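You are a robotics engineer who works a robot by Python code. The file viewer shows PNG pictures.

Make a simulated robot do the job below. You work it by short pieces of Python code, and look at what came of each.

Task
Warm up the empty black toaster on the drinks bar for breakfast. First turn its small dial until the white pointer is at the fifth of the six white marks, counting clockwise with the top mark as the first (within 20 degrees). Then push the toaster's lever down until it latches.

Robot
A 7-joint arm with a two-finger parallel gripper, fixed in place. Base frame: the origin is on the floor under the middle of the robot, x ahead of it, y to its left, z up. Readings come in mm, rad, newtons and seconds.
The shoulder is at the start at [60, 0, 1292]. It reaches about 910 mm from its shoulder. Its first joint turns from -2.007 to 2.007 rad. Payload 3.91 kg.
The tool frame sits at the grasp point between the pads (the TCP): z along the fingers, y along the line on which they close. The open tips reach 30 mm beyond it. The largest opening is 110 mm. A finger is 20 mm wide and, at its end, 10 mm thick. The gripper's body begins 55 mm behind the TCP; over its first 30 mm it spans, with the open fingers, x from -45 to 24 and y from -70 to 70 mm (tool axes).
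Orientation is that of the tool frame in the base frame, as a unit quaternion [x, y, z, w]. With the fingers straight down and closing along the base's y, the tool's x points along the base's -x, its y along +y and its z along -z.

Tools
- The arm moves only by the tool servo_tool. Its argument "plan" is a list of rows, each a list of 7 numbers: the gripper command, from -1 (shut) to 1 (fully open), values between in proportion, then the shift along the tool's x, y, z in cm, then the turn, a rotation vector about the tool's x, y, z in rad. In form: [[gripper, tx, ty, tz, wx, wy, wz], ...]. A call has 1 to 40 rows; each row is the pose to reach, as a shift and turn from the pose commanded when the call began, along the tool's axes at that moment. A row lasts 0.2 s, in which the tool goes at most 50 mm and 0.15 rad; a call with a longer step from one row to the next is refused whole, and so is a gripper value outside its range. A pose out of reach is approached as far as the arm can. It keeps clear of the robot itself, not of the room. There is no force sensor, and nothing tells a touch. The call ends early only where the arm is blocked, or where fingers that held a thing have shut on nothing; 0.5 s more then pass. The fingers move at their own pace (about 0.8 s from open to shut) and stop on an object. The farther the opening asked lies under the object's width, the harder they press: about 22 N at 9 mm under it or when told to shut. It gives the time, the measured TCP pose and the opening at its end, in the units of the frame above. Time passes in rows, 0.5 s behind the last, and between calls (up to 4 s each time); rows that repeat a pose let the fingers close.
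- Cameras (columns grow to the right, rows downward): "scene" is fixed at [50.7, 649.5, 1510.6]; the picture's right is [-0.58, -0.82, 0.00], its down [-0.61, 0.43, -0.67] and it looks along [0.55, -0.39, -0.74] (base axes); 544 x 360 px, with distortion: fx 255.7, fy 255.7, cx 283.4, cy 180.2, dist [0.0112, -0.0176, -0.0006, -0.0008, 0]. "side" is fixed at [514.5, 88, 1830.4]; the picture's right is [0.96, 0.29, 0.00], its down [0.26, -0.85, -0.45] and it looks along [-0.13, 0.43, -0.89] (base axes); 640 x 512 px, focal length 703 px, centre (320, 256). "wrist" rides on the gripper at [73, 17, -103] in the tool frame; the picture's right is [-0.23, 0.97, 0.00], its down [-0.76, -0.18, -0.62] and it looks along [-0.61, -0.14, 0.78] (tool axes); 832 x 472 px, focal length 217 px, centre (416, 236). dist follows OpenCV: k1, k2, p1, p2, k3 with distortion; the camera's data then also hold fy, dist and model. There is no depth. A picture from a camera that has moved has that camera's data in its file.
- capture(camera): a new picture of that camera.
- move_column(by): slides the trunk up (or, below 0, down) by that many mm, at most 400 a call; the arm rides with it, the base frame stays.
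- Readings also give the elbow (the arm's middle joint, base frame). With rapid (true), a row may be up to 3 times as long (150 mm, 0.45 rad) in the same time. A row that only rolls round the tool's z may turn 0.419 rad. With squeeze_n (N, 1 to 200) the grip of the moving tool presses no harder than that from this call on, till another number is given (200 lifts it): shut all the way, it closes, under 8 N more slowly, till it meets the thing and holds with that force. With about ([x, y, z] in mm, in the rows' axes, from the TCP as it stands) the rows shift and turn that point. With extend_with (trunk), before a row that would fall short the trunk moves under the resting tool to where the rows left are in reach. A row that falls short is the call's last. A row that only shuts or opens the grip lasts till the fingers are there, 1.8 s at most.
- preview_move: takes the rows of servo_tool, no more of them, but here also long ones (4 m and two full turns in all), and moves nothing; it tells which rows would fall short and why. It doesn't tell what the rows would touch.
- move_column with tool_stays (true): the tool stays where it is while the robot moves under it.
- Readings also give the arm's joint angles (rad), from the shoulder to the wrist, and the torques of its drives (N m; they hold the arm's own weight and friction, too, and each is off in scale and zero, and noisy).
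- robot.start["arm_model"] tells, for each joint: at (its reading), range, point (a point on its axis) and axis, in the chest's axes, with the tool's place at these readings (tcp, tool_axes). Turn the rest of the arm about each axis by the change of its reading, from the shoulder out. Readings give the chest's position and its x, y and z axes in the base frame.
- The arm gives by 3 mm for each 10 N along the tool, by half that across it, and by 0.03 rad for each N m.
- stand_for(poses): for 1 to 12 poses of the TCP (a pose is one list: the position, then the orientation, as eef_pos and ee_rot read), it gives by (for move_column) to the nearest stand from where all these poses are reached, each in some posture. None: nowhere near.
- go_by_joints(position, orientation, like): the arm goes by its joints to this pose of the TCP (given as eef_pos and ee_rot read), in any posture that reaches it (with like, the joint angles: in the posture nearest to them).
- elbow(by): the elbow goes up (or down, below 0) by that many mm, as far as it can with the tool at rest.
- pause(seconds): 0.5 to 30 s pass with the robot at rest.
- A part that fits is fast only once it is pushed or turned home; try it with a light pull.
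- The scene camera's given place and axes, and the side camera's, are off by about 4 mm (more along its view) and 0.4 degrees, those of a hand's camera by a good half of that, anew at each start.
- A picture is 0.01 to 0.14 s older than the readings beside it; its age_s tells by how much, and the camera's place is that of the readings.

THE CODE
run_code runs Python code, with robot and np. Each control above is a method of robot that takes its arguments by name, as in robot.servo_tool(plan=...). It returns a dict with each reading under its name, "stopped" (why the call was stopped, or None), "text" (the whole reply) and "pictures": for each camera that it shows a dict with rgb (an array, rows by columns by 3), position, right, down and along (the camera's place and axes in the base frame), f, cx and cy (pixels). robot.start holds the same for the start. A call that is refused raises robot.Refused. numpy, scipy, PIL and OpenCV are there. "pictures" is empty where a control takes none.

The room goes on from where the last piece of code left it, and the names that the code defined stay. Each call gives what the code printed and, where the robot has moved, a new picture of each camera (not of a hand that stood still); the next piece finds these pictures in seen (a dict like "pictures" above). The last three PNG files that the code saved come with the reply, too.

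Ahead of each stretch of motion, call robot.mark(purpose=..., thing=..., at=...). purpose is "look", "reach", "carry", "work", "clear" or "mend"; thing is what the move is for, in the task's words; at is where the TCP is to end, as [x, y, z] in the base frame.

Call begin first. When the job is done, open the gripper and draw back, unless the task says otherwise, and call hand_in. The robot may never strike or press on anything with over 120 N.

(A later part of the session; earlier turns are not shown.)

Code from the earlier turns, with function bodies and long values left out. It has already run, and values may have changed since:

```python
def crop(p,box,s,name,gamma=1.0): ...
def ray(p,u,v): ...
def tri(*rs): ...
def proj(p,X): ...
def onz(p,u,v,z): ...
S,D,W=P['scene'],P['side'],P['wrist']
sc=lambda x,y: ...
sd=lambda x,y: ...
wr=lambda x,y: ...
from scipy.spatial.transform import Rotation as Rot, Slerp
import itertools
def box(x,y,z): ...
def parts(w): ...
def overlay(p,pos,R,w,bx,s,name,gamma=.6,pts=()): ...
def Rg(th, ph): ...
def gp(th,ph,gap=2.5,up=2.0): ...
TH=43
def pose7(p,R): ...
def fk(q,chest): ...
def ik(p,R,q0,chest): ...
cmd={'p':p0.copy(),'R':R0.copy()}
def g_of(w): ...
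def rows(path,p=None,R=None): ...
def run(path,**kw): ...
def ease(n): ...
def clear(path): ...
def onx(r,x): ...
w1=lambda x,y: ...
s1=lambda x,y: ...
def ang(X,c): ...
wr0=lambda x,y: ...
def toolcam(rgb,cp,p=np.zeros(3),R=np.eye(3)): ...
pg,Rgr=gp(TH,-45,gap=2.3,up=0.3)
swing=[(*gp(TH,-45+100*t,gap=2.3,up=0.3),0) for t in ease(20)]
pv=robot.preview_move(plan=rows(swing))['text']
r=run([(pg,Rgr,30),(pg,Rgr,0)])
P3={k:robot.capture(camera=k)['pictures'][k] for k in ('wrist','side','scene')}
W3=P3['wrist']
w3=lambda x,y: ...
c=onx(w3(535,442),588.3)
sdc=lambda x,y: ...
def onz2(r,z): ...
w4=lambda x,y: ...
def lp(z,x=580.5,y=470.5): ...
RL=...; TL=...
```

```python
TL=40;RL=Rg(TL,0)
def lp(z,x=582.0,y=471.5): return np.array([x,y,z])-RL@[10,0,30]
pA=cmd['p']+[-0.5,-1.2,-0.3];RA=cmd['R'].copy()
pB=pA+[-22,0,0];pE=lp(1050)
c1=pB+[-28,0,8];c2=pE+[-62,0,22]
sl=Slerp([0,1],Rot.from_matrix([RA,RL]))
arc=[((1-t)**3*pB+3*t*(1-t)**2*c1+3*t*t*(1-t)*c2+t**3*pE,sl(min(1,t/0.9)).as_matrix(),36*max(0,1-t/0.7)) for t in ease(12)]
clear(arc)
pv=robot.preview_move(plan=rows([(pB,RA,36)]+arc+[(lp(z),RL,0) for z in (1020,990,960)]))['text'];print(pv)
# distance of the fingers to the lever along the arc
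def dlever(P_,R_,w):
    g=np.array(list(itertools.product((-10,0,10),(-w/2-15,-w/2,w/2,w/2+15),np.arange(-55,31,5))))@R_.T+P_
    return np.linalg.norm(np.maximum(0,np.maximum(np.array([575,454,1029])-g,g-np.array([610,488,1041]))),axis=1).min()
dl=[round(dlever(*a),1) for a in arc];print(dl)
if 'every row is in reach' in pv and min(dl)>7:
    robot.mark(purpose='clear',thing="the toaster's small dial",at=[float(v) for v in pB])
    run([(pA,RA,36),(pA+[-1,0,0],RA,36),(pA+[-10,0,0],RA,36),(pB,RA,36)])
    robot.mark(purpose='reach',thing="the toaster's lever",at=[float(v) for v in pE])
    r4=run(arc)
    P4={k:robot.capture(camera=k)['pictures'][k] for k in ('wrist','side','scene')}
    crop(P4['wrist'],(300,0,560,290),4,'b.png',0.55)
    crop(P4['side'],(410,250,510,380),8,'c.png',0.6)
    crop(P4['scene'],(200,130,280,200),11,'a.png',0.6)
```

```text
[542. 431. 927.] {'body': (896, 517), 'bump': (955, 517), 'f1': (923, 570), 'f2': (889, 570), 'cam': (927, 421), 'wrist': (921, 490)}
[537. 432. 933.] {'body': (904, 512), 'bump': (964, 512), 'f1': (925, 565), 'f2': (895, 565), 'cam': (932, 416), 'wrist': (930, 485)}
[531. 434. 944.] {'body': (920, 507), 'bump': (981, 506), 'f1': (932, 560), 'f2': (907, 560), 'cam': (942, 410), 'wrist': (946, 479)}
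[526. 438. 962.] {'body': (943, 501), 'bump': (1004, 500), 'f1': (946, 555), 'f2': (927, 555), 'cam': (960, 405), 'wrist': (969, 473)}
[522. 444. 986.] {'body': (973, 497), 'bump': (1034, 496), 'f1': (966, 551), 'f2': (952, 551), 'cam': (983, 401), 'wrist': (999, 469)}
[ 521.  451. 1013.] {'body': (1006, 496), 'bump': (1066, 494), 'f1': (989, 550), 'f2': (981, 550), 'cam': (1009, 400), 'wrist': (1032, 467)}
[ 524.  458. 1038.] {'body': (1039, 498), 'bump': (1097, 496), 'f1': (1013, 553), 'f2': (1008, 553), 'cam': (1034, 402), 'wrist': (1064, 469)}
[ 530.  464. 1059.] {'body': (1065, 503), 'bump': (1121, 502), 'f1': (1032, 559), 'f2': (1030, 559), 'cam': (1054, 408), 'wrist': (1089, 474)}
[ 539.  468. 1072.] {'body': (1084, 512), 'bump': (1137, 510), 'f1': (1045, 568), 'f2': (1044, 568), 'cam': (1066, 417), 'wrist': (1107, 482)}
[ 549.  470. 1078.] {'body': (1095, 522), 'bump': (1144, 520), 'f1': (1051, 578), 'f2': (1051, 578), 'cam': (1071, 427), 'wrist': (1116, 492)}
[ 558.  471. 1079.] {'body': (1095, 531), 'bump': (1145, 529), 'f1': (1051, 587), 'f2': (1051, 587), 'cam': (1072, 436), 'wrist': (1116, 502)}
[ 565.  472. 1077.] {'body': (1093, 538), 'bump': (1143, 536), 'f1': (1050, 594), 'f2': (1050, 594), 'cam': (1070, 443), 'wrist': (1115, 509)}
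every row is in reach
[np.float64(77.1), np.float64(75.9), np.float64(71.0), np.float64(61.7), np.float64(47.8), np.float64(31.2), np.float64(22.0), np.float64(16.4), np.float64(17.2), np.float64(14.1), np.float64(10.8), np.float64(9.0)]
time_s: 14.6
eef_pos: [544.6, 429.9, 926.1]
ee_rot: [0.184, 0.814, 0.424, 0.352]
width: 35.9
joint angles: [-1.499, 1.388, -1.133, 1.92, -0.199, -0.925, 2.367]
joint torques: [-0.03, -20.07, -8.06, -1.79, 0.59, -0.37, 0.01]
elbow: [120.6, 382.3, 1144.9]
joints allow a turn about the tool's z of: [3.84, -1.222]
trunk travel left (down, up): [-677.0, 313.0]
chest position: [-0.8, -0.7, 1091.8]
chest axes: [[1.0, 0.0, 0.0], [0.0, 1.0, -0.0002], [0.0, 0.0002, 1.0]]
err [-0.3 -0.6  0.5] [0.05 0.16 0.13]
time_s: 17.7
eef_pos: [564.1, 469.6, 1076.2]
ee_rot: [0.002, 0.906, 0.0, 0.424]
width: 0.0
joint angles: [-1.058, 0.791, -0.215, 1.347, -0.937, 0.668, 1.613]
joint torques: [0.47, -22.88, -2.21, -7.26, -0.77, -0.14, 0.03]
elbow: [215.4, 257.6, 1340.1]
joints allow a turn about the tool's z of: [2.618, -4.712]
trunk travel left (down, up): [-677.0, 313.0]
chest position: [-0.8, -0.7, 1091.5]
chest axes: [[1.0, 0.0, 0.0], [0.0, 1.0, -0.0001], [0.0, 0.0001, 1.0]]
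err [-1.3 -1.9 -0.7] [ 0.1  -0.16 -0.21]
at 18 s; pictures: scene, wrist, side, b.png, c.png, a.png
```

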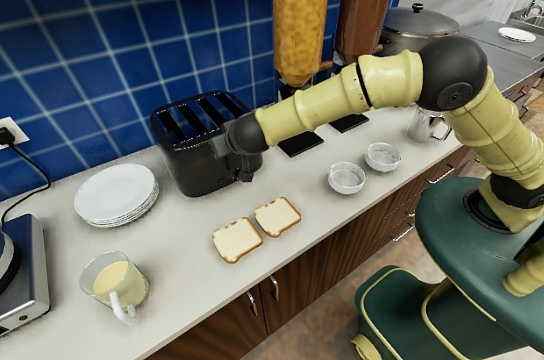

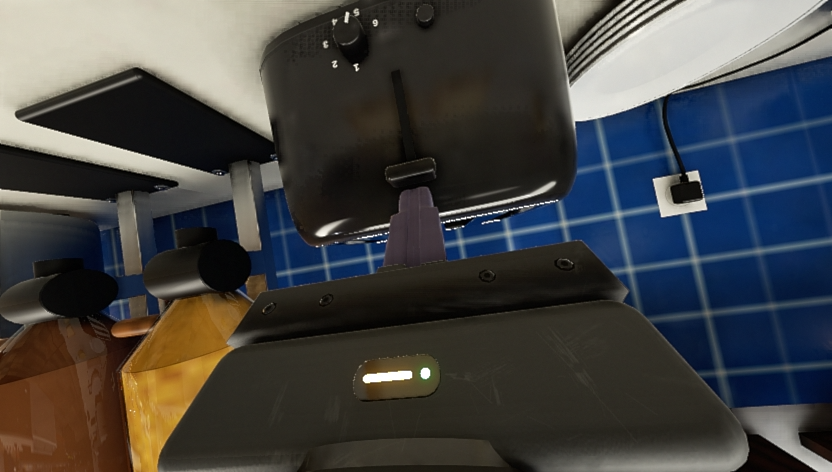

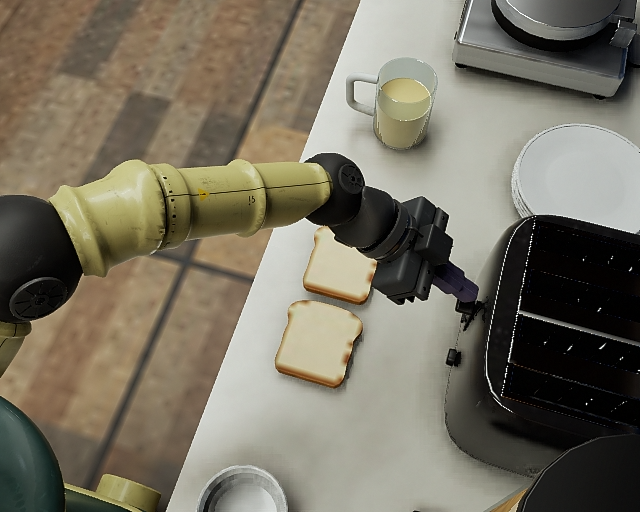

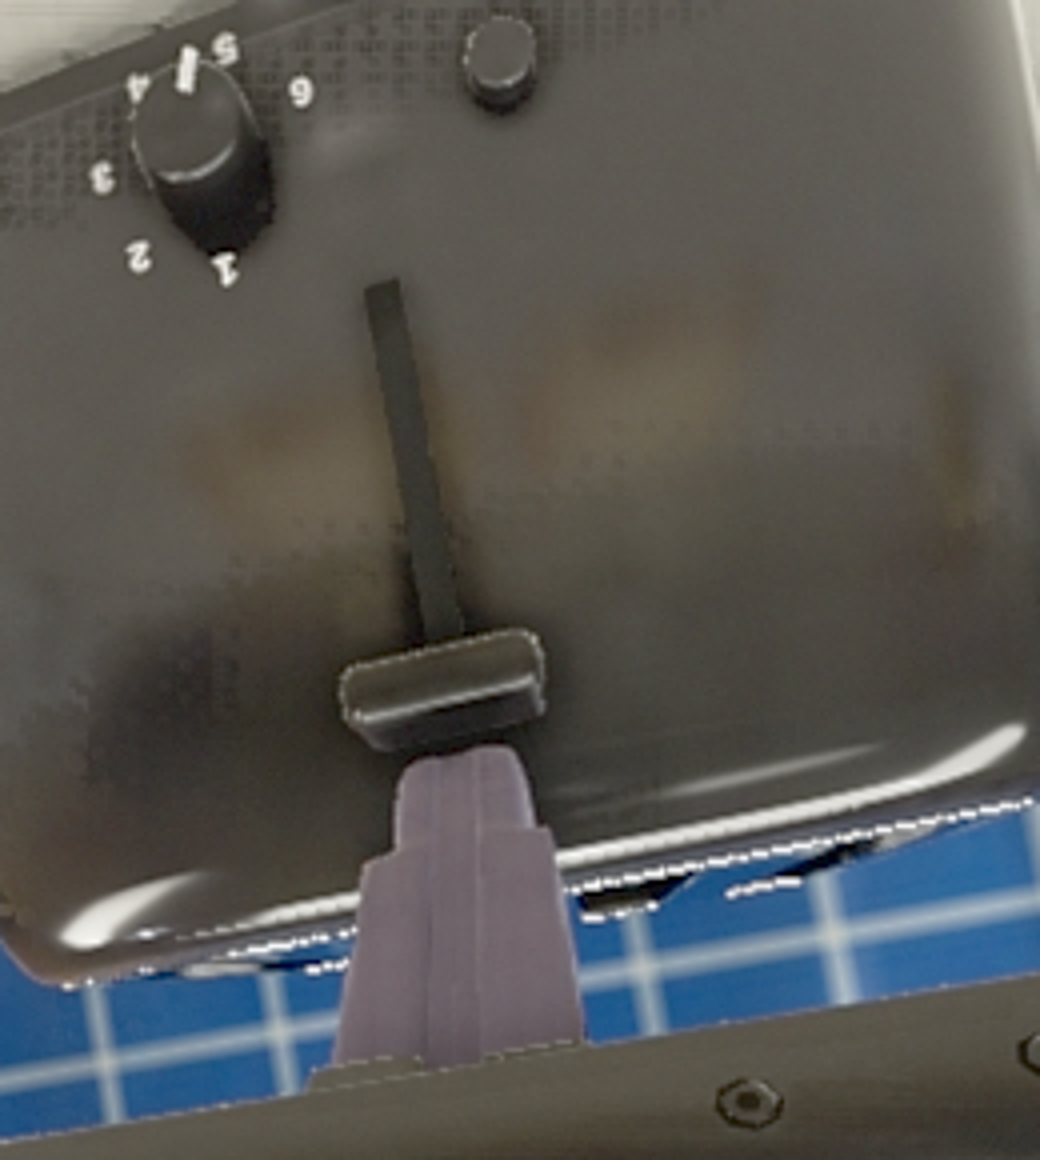

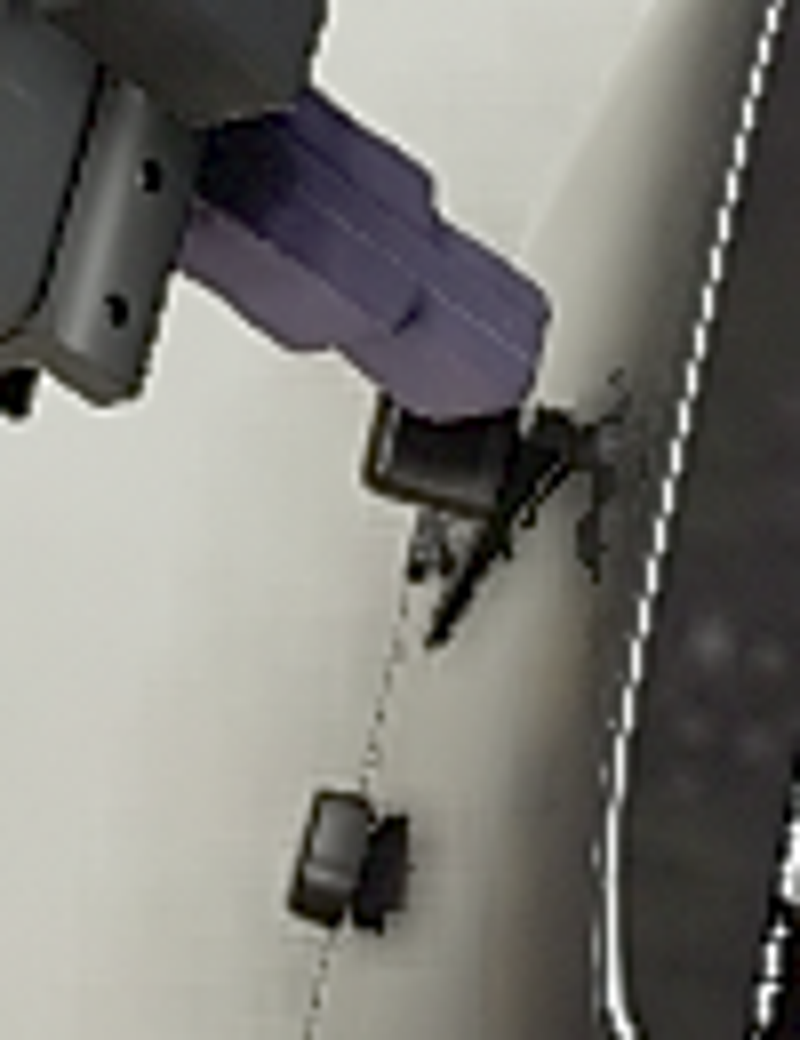

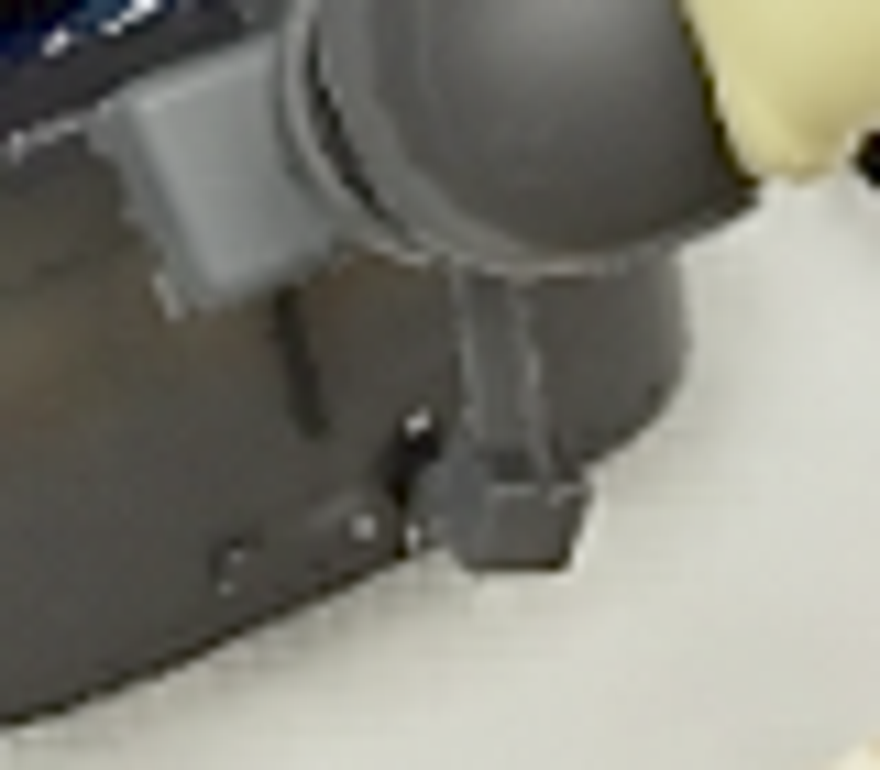

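```python
W4=P4['wrist'];w5=lambda x,y:ray(W4,300+x/4,y/4)
ms=[onx(w5(*e),597) for e in ((225,268),(139,257),(102,178),(138,88),(226,49),(301,91))]
A=np.array([[2*m[1],2*m[2],1] for m in ms]);cc=np.linalg.lstsq(A,[m[1]**2+m[2]**2 for m in ms],rcond=None)[0];cc=np.array([597,cc[0],cc[1]])
pa_=ang(onx(w5(191,47),588),onx(w5(184,91),588))
print([ang(m,cc) for m in ms],'pointer',pa_)
print('lead edge',onz2(ray(D,410+545/8-0.8,250+345/8-2),1064))
def force(r,ref):
    def J(r):
        q=np.array(r['joint angles']);ch=np.array(r['chest position'])
        f=lambda q:(lambda a:a[0]+a[1]@[10,0,30])(fk(q,ch))
        return np.array([(f(q+1e-4*np.eye(7)[i])-f(q))/1e-4 for i in range(7)])/1000
    dt=np.array(r['joint torques'])-np.array(ref['joint torques'])
    return np.linalg.lstsq(J(r),dt,rcond=None)[0].round(1)
assert abs(pa_[0]-200)<12
robot.mark(purpose='work',thing="the toaster's lever",at=[float(v) for v in lp(968)])
r5=run([(lp(1050-68*t),RL,0) for t in ease(9)])
print('force',force(r5,r4))
P5={k:robot.capture(camera=k)['pictures'][k] for k in ('wrist','side')}
crop(P5['wrist'],(320,60,520,280),5,'b.png',0.55)
crop(P5['side'],(410,250,510,380),8,'c.png',0.6)
```

```text
[(360.0, 21.9), (49.6, 22.2), (99.4, 22.1), (149.4, 22.0), (200.8, 22.0), (250.5, 22.2)] pointer (200.0, 8.2)
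lead edge [ 594.9  471.2 1064. ]
time_s: 19.9
eef_pos: [565.5, 470.9, 1007.4]
ee_rot: [0.002, 0.906, 0.0, 0.424]
width: 0.0
joint angles: [-1.105, 0.897, -0.297, 1.393, -1.0, 0.56, 1.773]
joint torques: [1.04, -23.48, -2.14, -7.63, -0.5, 0.19, -0.03]
elbow: [218.3, 286.7, 1305.2]
joints allow a turn about the tool's z of: [2.618, -4.887]
trunk travel left (down, up): [-677.0, 313.0]
chest position: [-0.7, -0.8, 1091.4]
chest axes: [[1.0, 0.0, -0.0001], [0.0, 1.0, -0.0001], [0.0001, 0.0001, 1.0]]
err [ 0.1 -0.6 -1.5] [ 0.1  -0.16 -0.21]
force [ 0.1 -0.4  0.9]
at 20 s; pictures: scene, wrist, side, b.png, c.png
```

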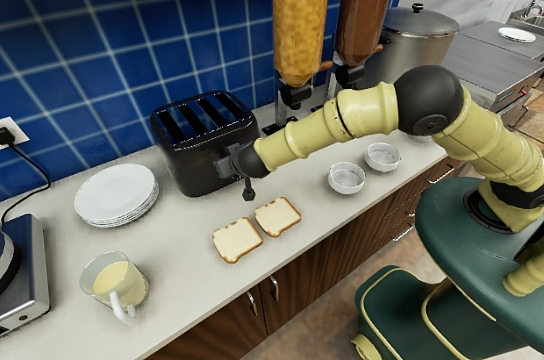

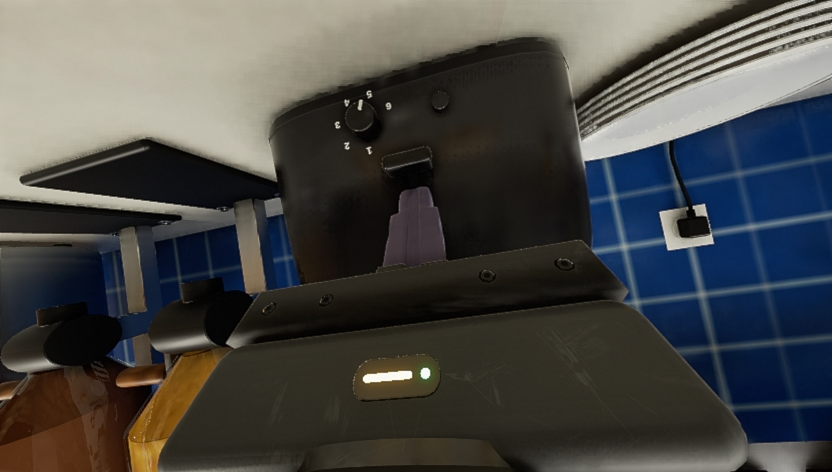

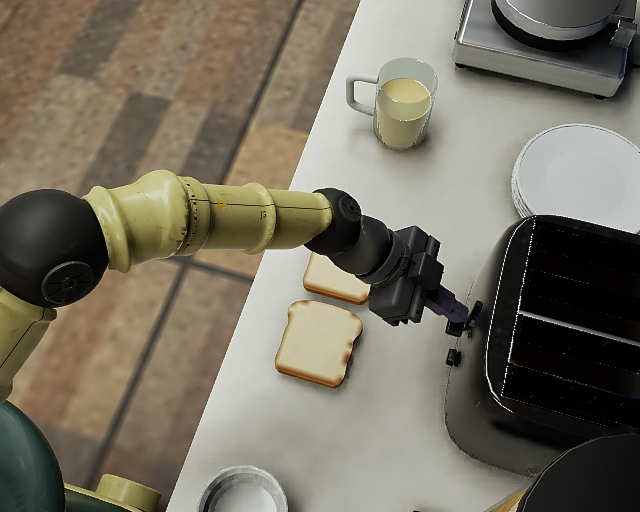

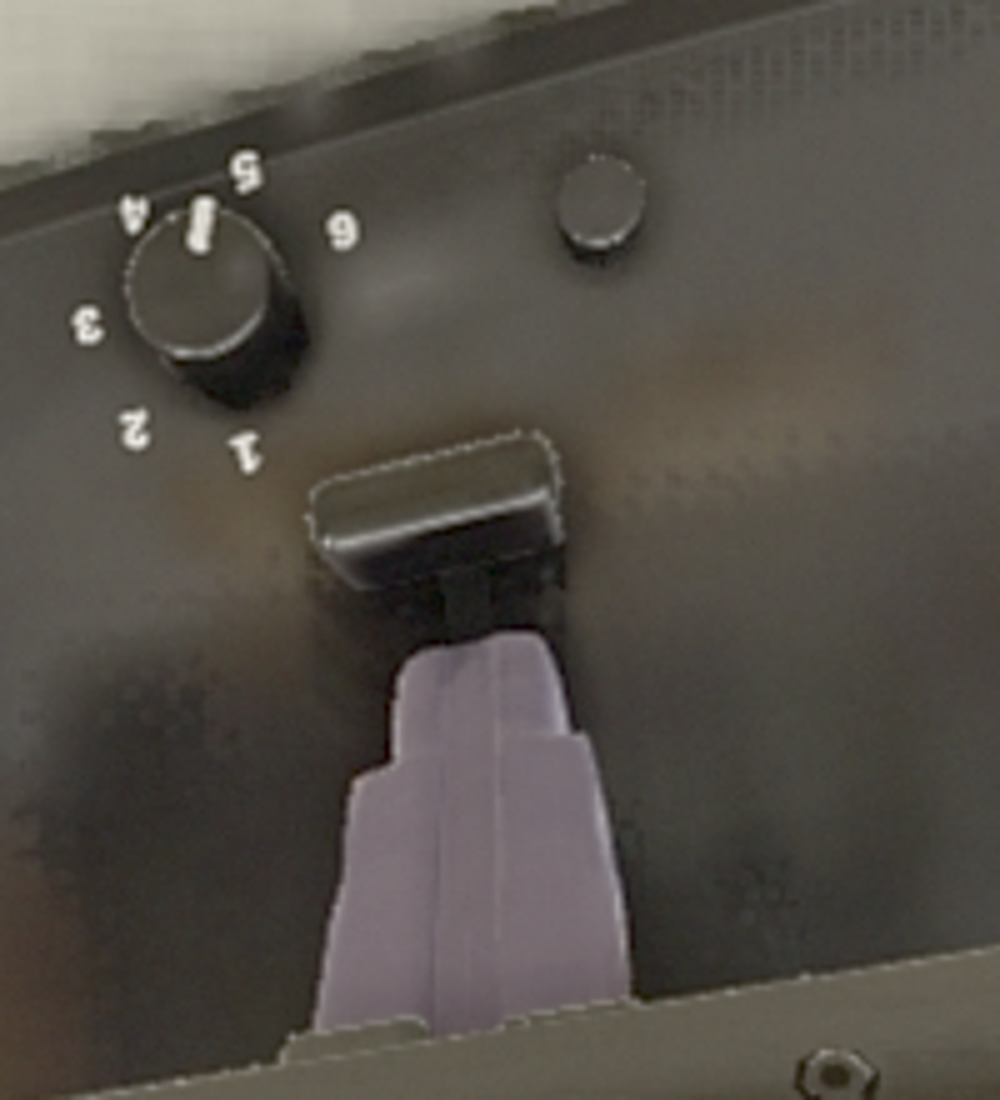

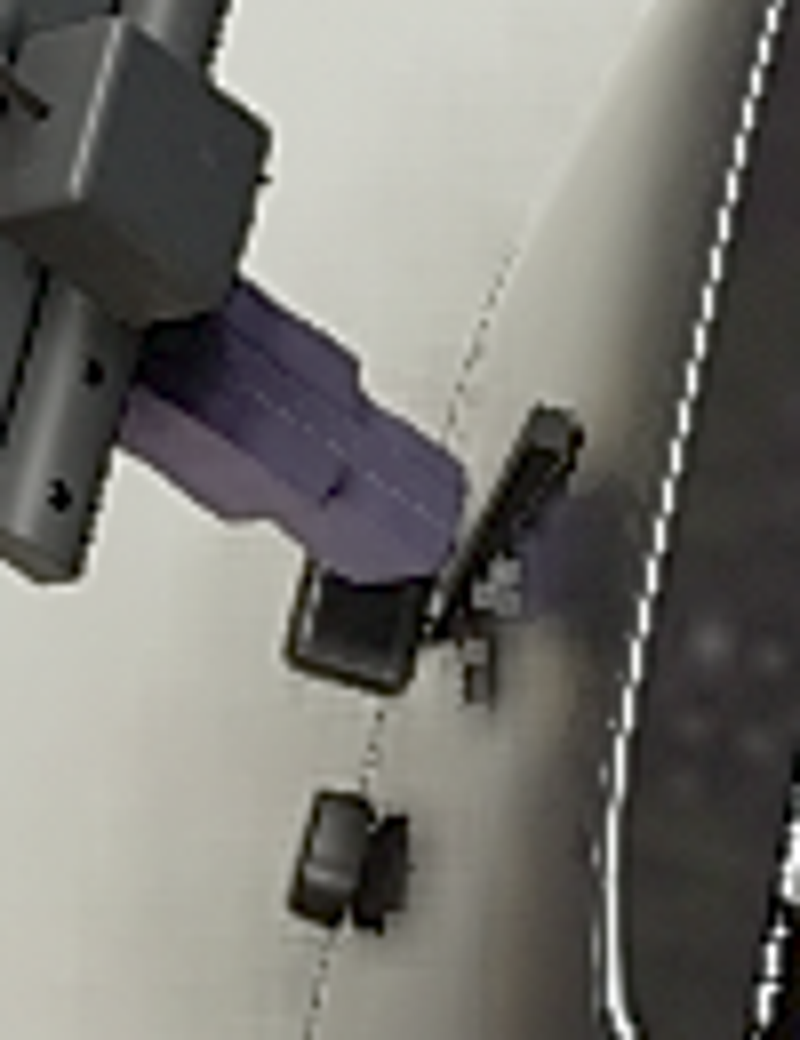

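```python
w6=lambda x,y:ray(P5['wrist'],320+x/5,60+y/5)
print('lever front top before',onx(w6(440,520),575.5))
pS=cmd['p'].copy();pF=pS+[-100,0,60]
robot.mark(purpose='clear',thing="the toaster's lever",at=[float(v) for v in pF])
r6=run([(pS+(pF-pS)*t,RL,110*float(np.clip((t-0.1)/0.7,0,1))) for t in ease(6)])
P6={k:robot.capture(camera=k)['pictures'][k] for k in ('wrist','side','scene')}
crop(P6['wrist'],(350,80,510,210),7,'b.png',0.55)
crop(P6['scene'],(170,120,280,210),9,'a.png',0.6)
print('expected lever px (down, up)',[(proj(P6['wrist'],(575.5,471,z))-[350,80])*7 for z in (965,1040)])
```

```text
lever front top before [575.5 471.8 966.5]
time_s: 21.5
eef_pos: [464.5, 470.2, 1068.0]
ee_rot: [0.0, 0.906, 0.0, 0.424]
width: 109.8
joint angles: [-1.283, 0.686, -0.297, 1.613, -1.023, 0.677, 1.861]
joint torques: [1.05, -19.4, -1.78, -7.2, -0.57, 0.29, -0.06]
elbow: [149.9, 257.1, 1372.8]
joints allow a turn about the tool's z of: [2.793, -4.887]
trunk travel left (down, up): [-677.0, 313.0]
chest position: [-0.7, -0.8, 1092.0]
chest axes: [[1.0, 0.0, -0.0001], [0.0, 1.0, -0.0001], [0.0001, 0.0001, 1.0]]
err [-0.9 -1.3 -0.9] [ 0.   -0.16  0.  ]
expected lever px (down, up) [array([452.68475522, 432.6906304 ]), array([535.89007983, 894.40225219])]
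at 22 s; pictures: scene, wrist, side, b.png, a.png
```

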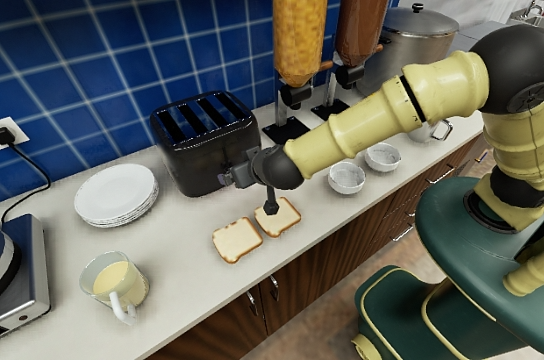

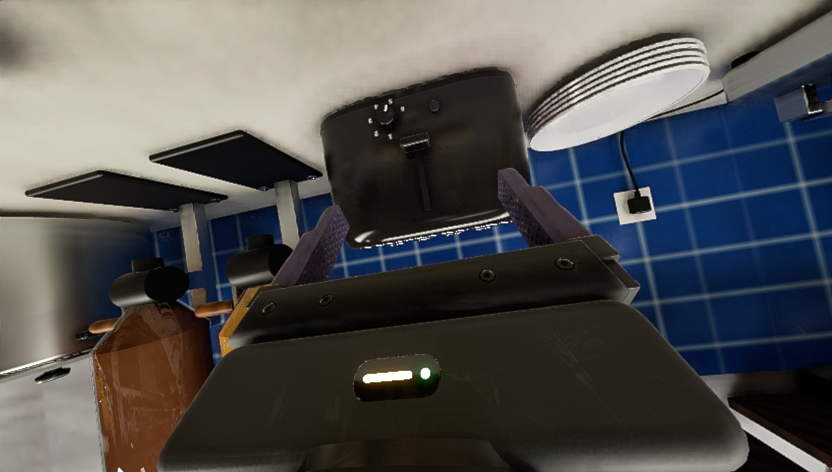

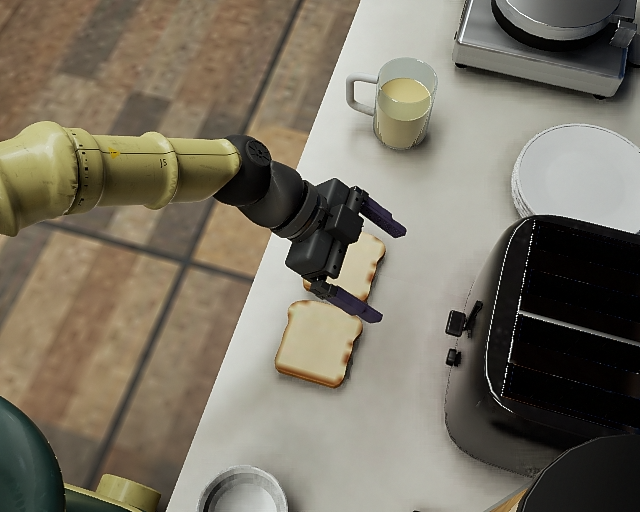

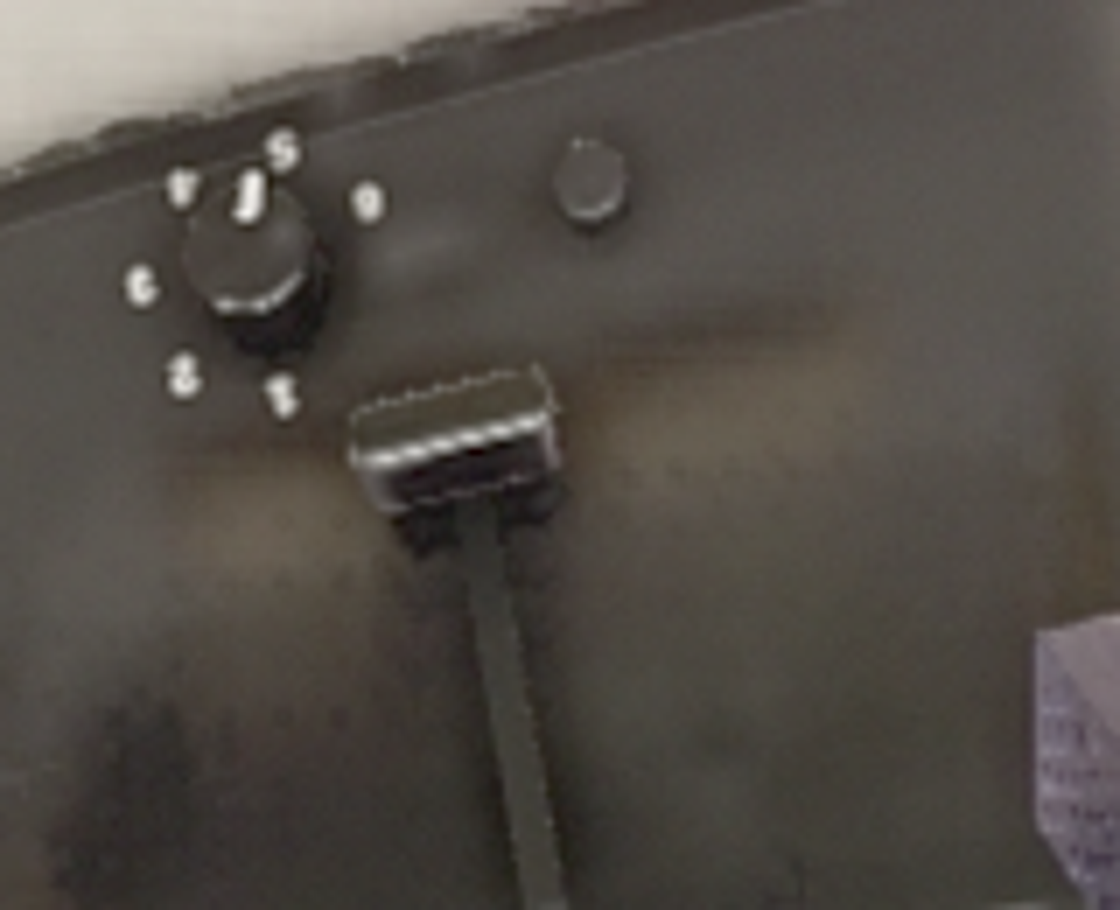

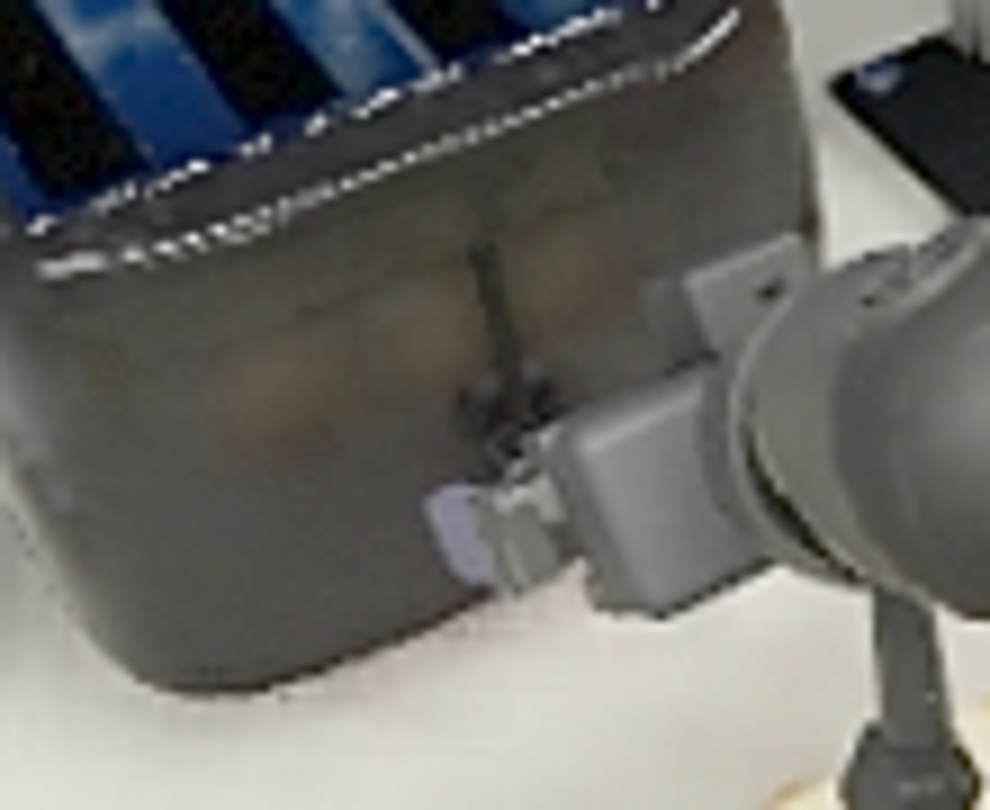

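Request:
hand_in()

```text
Handed in.
```

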